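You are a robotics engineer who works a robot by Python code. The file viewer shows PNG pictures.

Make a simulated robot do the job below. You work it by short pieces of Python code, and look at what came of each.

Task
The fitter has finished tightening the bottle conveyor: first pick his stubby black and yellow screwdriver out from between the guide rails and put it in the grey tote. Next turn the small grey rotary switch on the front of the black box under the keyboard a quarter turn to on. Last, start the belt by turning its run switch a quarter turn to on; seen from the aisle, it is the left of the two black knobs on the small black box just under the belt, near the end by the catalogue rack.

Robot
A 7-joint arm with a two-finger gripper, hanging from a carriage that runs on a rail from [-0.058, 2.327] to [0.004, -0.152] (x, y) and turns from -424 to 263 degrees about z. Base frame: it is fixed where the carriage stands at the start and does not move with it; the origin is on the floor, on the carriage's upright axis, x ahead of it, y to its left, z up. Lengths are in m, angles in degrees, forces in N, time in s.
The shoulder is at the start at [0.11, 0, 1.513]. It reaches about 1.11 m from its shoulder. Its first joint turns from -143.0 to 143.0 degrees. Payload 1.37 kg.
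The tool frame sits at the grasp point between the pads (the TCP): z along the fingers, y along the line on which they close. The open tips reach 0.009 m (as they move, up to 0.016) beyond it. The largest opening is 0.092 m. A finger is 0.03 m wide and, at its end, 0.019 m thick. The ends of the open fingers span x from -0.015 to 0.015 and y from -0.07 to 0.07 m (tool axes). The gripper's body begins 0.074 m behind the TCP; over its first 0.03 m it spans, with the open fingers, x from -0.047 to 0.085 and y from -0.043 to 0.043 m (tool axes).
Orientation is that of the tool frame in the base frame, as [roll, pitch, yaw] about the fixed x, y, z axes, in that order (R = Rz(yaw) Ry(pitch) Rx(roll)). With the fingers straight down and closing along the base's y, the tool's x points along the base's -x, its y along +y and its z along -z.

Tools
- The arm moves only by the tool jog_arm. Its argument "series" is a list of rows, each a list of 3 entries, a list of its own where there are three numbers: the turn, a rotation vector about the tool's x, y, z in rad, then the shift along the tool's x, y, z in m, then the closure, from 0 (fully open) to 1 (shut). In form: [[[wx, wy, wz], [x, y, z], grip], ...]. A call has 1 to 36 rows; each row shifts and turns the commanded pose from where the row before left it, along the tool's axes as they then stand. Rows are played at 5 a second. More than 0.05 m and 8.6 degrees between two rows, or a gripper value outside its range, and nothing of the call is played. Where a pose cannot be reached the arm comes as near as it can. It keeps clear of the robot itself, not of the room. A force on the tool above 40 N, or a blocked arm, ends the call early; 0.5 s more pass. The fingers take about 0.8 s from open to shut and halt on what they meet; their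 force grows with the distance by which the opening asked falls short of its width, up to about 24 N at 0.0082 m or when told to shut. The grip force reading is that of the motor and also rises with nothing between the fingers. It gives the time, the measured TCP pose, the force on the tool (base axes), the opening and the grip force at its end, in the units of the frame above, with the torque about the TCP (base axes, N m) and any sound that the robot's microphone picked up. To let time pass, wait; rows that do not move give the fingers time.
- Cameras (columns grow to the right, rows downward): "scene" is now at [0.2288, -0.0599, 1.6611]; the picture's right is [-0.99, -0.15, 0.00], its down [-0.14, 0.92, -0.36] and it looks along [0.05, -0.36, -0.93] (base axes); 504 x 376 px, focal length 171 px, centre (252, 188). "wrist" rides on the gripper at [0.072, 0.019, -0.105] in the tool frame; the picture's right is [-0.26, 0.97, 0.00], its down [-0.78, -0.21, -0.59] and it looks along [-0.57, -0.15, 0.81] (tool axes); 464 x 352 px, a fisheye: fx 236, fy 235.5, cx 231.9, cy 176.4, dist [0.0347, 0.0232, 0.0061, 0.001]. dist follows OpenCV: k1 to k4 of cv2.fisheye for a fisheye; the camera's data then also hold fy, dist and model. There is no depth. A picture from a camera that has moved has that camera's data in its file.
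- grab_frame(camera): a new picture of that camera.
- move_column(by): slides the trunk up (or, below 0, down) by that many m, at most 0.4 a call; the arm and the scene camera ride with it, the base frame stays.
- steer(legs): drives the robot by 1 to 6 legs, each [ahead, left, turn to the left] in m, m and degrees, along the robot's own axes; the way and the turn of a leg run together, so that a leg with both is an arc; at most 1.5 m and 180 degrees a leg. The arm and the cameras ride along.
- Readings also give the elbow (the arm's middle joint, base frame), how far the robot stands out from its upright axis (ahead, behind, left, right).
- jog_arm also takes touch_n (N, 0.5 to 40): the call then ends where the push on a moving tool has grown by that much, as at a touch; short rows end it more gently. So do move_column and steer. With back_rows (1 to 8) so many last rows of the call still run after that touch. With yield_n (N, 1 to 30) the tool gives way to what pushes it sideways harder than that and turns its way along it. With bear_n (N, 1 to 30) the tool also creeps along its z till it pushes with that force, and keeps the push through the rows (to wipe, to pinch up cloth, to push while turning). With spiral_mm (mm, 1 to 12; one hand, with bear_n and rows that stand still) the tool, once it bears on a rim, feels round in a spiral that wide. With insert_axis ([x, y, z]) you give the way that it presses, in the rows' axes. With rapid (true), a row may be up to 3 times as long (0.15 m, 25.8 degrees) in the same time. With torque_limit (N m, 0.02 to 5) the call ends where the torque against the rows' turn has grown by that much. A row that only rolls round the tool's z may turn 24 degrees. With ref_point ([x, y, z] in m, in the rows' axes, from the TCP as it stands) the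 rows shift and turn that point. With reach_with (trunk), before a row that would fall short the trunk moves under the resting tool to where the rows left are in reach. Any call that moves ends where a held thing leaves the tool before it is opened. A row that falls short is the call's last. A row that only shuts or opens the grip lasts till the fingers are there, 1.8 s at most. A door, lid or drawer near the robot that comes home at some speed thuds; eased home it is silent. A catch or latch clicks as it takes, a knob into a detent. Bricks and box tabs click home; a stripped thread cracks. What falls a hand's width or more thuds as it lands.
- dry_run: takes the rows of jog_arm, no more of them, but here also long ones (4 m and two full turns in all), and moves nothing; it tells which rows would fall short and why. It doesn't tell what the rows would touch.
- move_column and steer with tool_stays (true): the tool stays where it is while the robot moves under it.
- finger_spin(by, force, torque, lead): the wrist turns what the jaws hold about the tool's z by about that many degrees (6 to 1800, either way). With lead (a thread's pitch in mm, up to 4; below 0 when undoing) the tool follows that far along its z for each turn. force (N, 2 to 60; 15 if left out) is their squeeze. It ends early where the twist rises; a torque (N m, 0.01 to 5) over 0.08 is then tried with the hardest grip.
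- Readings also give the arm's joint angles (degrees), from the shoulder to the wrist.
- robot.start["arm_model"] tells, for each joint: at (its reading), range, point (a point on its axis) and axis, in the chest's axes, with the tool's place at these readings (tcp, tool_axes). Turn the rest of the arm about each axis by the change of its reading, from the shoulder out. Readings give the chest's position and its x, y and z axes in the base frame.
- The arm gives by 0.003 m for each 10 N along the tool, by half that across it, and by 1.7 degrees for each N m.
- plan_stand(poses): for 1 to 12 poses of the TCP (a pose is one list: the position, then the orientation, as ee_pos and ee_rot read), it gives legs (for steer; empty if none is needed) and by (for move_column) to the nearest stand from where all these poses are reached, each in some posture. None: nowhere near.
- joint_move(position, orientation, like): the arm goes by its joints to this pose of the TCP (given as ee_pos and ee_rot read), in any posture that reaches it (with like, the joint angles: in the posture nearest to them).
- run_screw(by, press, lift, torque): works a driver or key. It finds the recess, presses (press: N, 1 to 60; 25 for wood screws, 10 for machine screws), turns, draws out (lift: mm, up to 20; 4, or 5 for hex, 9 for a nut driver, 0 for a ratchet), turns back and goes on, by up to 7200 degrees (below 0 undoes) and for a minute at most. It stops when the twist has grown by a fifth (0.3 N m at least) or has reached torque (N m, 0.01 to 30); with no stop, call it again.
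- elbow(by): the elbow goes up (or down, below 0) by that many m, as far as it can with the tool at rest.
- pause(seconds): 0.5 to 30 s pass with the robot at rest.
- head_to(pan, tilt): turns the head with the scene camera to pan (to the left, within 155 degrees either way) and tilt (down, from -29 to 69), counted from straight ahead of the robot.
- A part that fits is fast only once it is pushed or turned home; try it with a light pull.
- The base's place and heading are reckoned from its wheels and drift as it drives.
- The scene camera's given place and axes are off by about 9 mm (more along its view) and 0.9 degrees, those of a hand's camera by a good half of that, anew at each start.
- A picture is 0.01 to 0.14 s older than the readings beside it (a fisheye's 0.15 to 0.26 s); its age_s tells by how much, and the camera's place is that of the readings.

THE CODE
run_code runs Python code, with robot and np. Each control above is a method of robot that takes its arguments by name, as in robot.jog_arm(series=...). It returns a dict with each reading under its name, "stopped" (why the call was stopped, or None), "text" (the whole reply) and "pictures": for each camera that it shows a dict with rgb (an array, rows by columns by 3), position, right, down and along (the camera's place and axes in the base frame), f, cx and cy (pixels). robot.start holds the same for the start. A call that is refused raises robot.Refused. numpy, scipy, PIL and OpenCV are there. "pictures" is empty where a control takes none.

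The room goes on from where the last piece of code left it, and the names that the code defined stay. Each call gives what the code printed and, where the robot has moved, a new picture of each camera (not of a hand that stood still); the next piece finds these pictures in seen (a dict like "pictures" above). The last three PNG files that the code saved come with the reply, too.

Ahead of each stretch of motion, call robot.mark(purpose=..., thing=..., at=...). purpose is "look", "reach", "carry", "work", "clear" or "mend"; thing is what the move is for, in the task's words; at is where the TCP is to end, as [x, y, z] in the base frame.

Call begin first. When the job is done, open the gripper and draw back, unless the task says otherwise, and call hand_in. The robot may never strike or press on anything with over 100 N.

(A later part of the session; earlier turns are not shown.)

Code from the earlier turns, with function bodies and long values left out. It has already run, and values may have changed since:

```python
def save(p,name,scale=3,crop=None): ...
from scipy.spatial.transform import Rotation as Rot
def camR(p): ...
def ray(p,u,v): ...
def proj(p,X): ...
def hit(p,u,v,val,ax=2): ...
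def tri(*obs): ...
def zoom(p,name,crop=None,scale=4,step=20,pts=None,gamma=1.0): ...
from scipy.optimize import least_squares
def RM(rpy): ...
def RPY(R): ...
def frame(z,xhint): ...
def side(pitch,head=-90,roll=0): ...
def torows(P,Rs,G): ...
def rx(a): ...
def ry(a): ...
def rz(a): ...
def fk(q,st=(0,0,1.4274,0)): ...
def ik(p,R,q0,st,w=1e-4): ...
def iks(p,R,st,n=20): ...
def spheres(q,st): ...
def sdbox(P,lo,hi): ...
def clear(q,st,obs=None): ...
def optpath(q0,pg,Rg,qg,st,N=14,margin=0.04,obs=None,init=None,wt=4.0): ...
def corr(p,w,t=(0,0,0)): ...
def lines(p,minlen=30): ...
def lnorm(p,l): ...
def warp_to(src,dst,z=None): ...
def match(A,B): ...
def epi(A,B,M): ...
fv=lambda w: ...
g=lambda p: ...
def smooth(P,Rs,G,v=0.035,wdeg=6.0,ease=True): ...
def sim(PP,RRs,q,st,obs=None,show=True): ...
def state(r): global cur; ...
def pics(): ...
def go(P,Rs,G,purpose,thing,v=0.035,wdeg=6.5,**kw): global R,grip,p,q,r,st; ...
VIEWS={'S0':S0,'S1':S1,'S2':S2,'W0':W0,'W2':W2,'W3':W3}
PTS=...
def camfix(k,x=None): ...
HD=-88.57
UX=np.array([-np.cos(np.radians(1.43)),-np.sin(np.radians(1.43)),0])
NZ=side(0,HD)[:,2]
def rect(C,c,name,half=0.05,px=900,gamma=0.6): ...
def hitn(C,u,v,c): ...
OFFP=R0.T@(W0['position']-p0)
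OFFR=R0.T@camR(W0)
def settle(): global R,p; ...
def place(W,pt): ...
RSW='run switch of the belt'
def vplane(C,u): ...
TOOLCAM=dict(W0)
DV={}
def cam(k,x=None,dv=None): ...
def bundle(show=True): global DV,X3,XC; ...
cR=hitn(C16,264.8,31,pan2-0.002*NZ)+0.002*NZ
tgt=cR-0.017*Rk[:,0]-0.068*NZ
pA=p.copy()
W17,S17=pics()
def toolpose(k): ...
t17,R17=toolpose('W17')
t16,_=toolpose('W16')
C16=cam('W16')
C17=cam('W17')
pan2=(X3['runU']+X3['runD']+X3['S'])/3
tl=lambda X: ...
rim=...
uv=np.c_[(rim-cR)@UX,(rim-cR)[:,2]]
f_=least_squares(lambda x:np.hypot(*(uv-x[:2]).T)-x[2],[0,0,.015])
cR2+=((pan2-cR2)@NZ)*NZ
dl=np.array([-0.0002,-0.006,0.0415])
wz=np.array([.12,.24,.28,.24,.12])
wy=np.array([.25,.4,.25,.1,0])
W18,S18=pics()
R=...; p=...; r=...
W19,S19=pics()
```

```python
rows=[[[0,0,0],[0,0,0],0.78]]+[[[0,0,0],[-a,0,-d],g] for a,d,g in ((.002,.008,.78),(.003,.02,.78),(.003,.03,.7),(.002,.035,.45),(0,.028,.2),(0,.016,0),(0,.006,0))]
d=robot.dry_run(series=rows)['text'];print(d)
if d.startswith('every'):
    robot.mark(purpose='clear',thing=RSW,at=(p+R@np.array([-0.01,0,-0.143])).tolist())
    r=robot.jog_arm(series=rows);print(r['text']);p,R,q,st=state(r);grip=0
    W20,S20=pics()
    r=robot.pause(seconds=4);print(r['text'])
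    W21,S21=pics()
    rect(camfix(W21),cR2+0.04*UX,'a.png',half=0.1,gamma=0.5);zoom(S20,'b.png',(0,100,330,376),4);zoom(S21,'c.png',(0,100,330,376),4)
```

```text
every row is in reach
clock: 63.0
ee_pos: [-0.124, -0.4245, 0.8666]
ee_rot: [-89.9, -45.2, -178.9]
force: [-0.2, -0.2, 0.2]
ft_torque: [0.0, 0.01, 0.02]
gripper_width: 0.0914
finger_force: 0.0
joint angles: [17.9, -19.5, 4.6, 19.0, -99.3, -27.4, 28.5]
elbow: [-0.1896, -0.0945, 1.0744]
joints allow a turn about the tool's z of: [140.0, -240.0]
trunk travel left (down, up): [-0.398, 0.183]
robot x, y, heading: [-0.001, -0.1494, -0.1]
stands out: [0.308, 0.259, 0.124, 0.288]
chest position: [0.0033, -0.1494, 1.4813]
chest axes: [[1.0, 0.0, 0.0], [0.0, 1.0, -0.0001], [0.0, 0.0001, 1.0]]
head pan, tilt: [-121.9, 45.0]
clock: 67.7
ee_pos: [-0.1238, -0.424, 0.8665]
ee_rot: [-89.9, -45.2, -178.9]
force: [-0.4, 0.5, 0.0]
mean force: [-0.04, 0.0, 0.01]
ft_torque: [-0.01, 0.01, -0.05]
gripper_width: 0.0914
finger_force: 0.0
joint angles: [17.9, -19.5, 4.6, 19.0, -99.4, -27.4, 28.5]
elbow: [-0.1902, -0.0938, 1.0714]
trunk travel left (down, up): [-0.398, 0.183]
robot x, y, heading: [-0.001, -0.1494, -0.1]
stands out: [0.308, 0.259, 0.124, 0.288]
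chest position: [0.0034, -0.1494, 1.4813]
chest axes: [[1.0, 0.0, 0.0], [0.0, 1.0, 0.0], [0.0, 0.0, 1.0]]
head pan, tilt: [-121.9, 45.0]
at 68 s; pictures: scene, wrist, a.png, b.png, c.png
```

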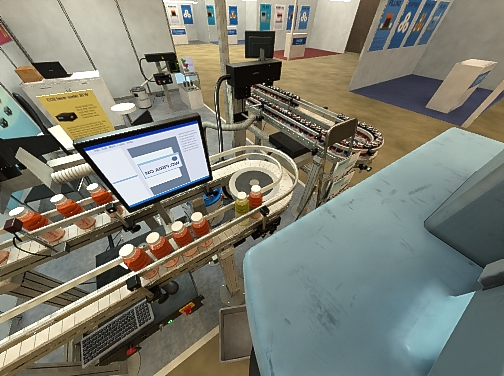

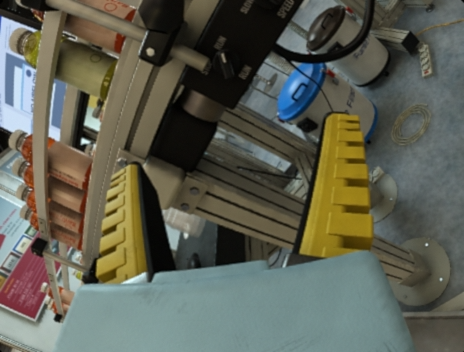

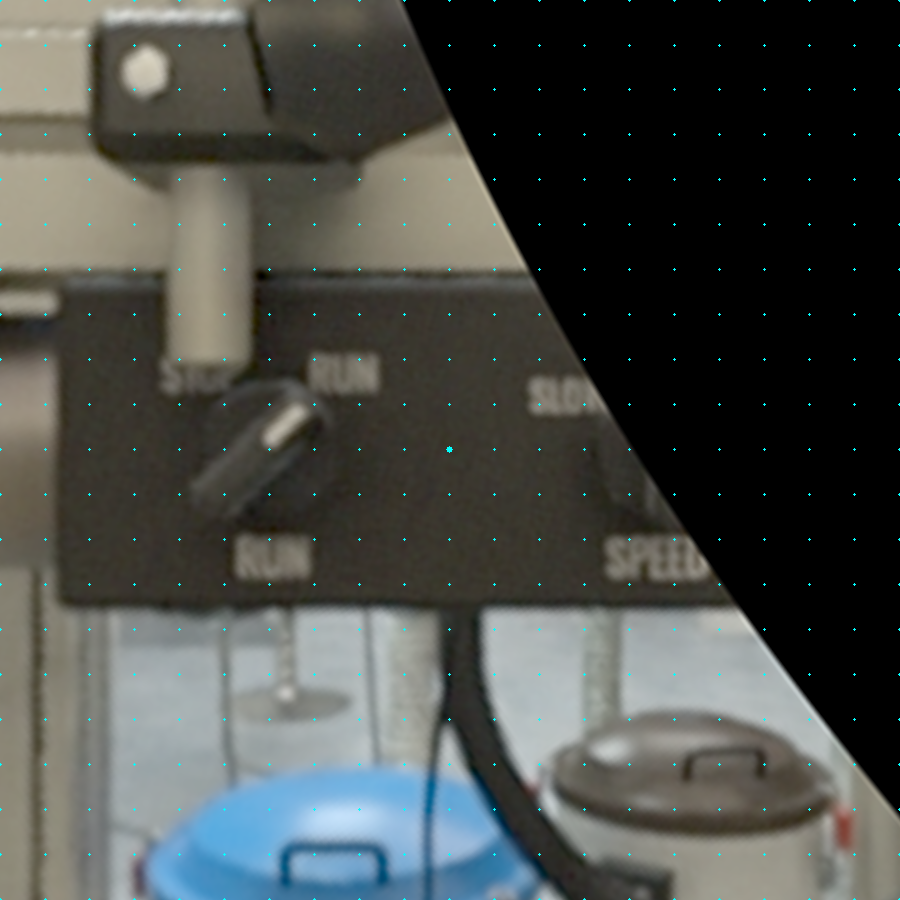

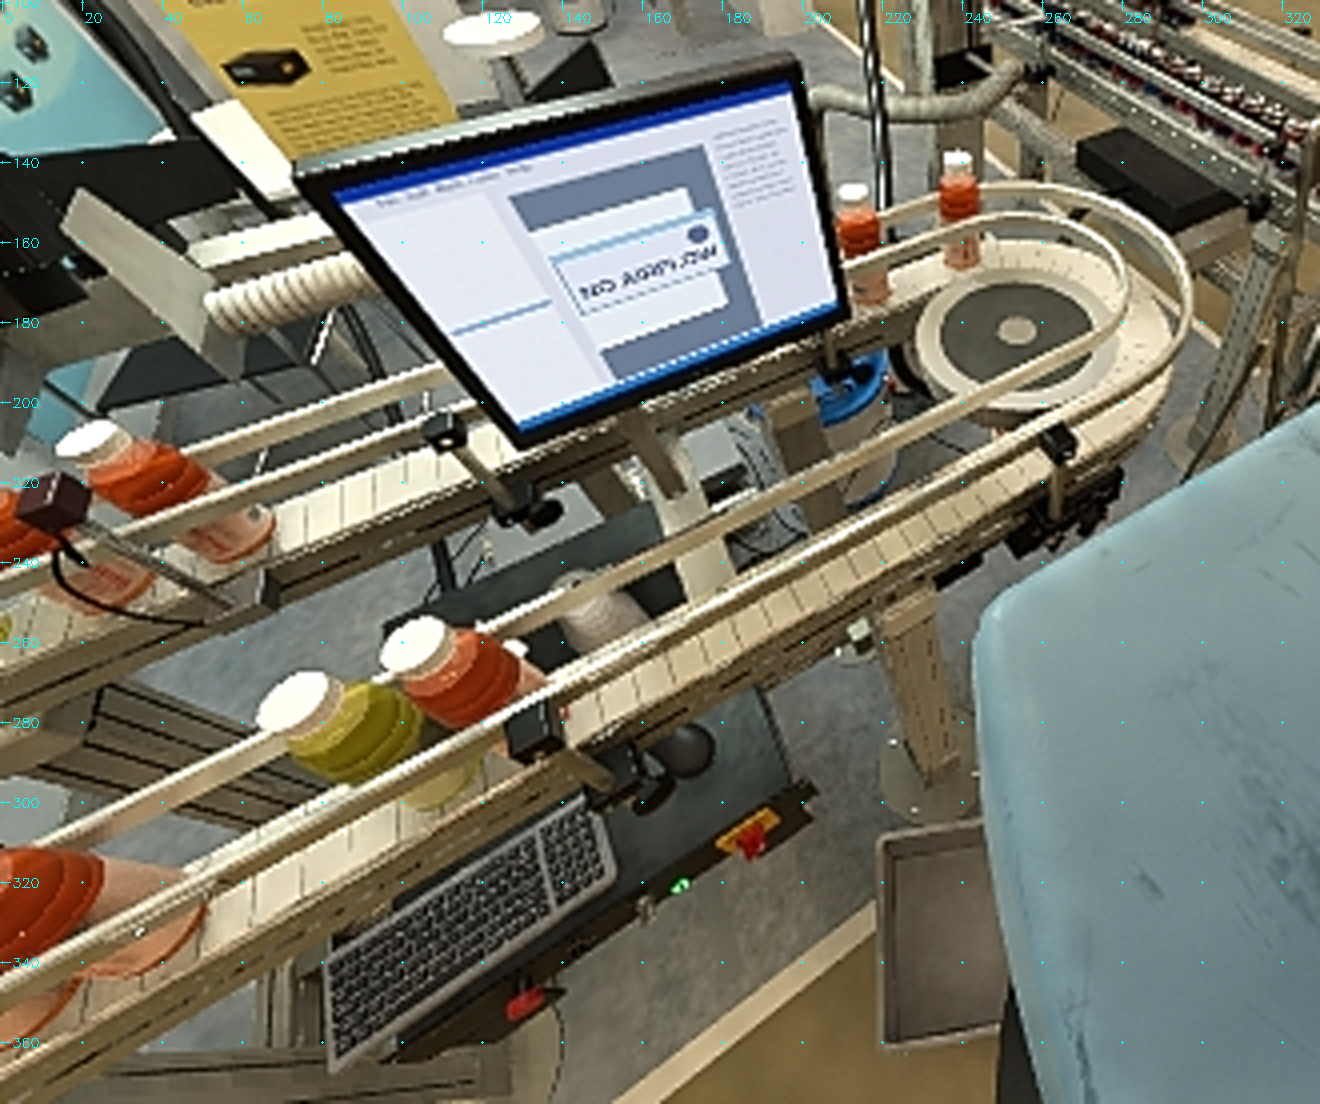

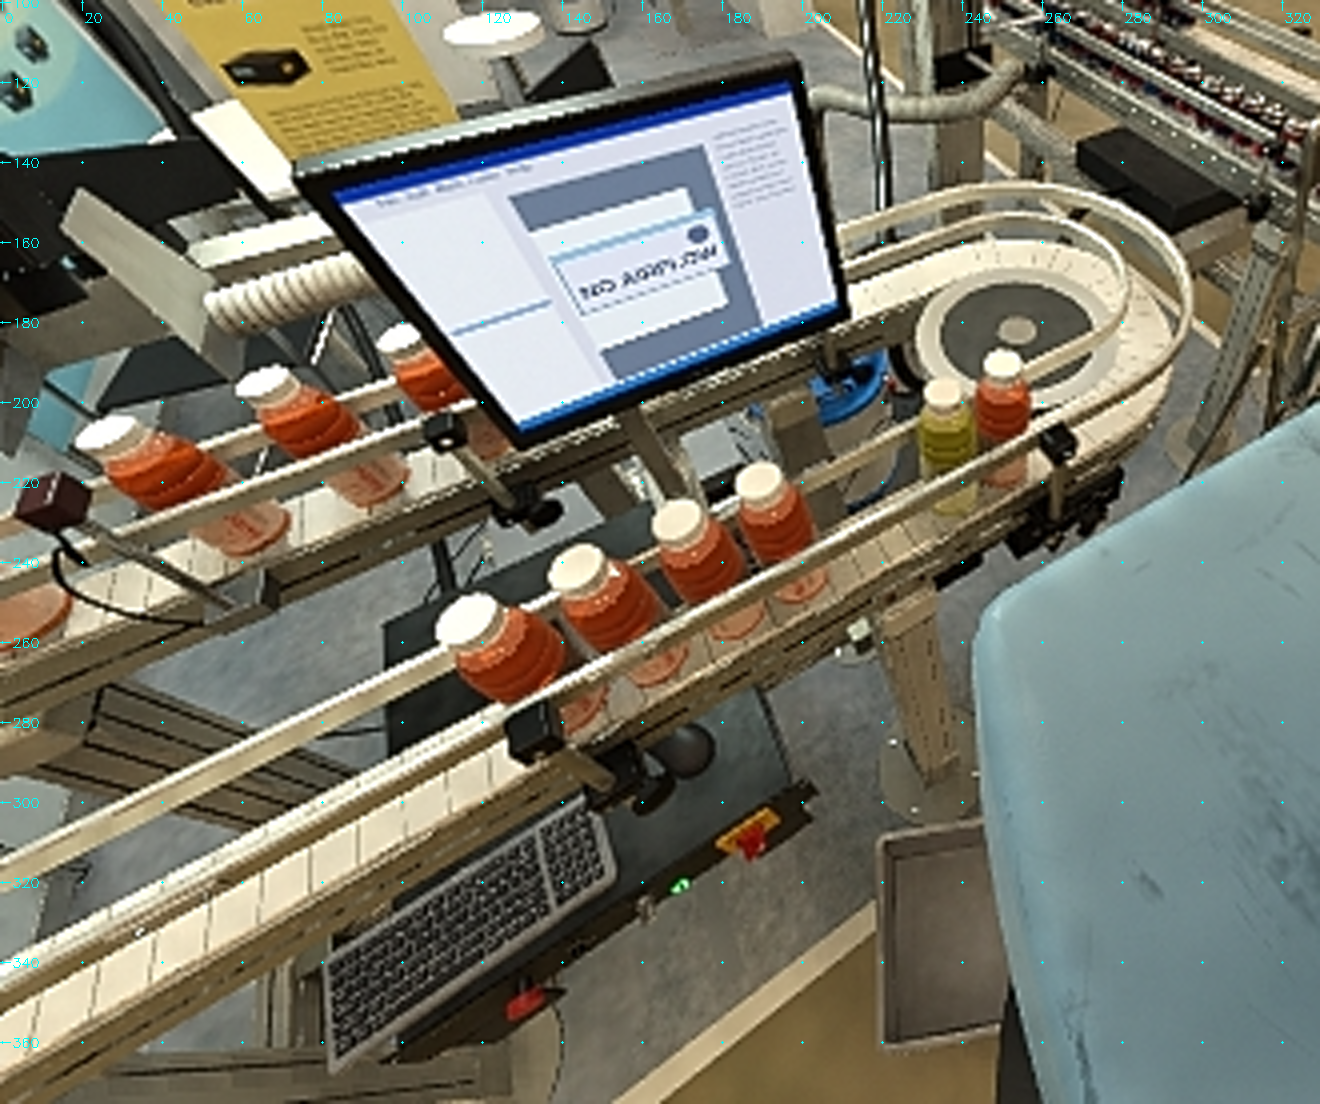

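Request:
hand_in()

```text
Handed in.
```

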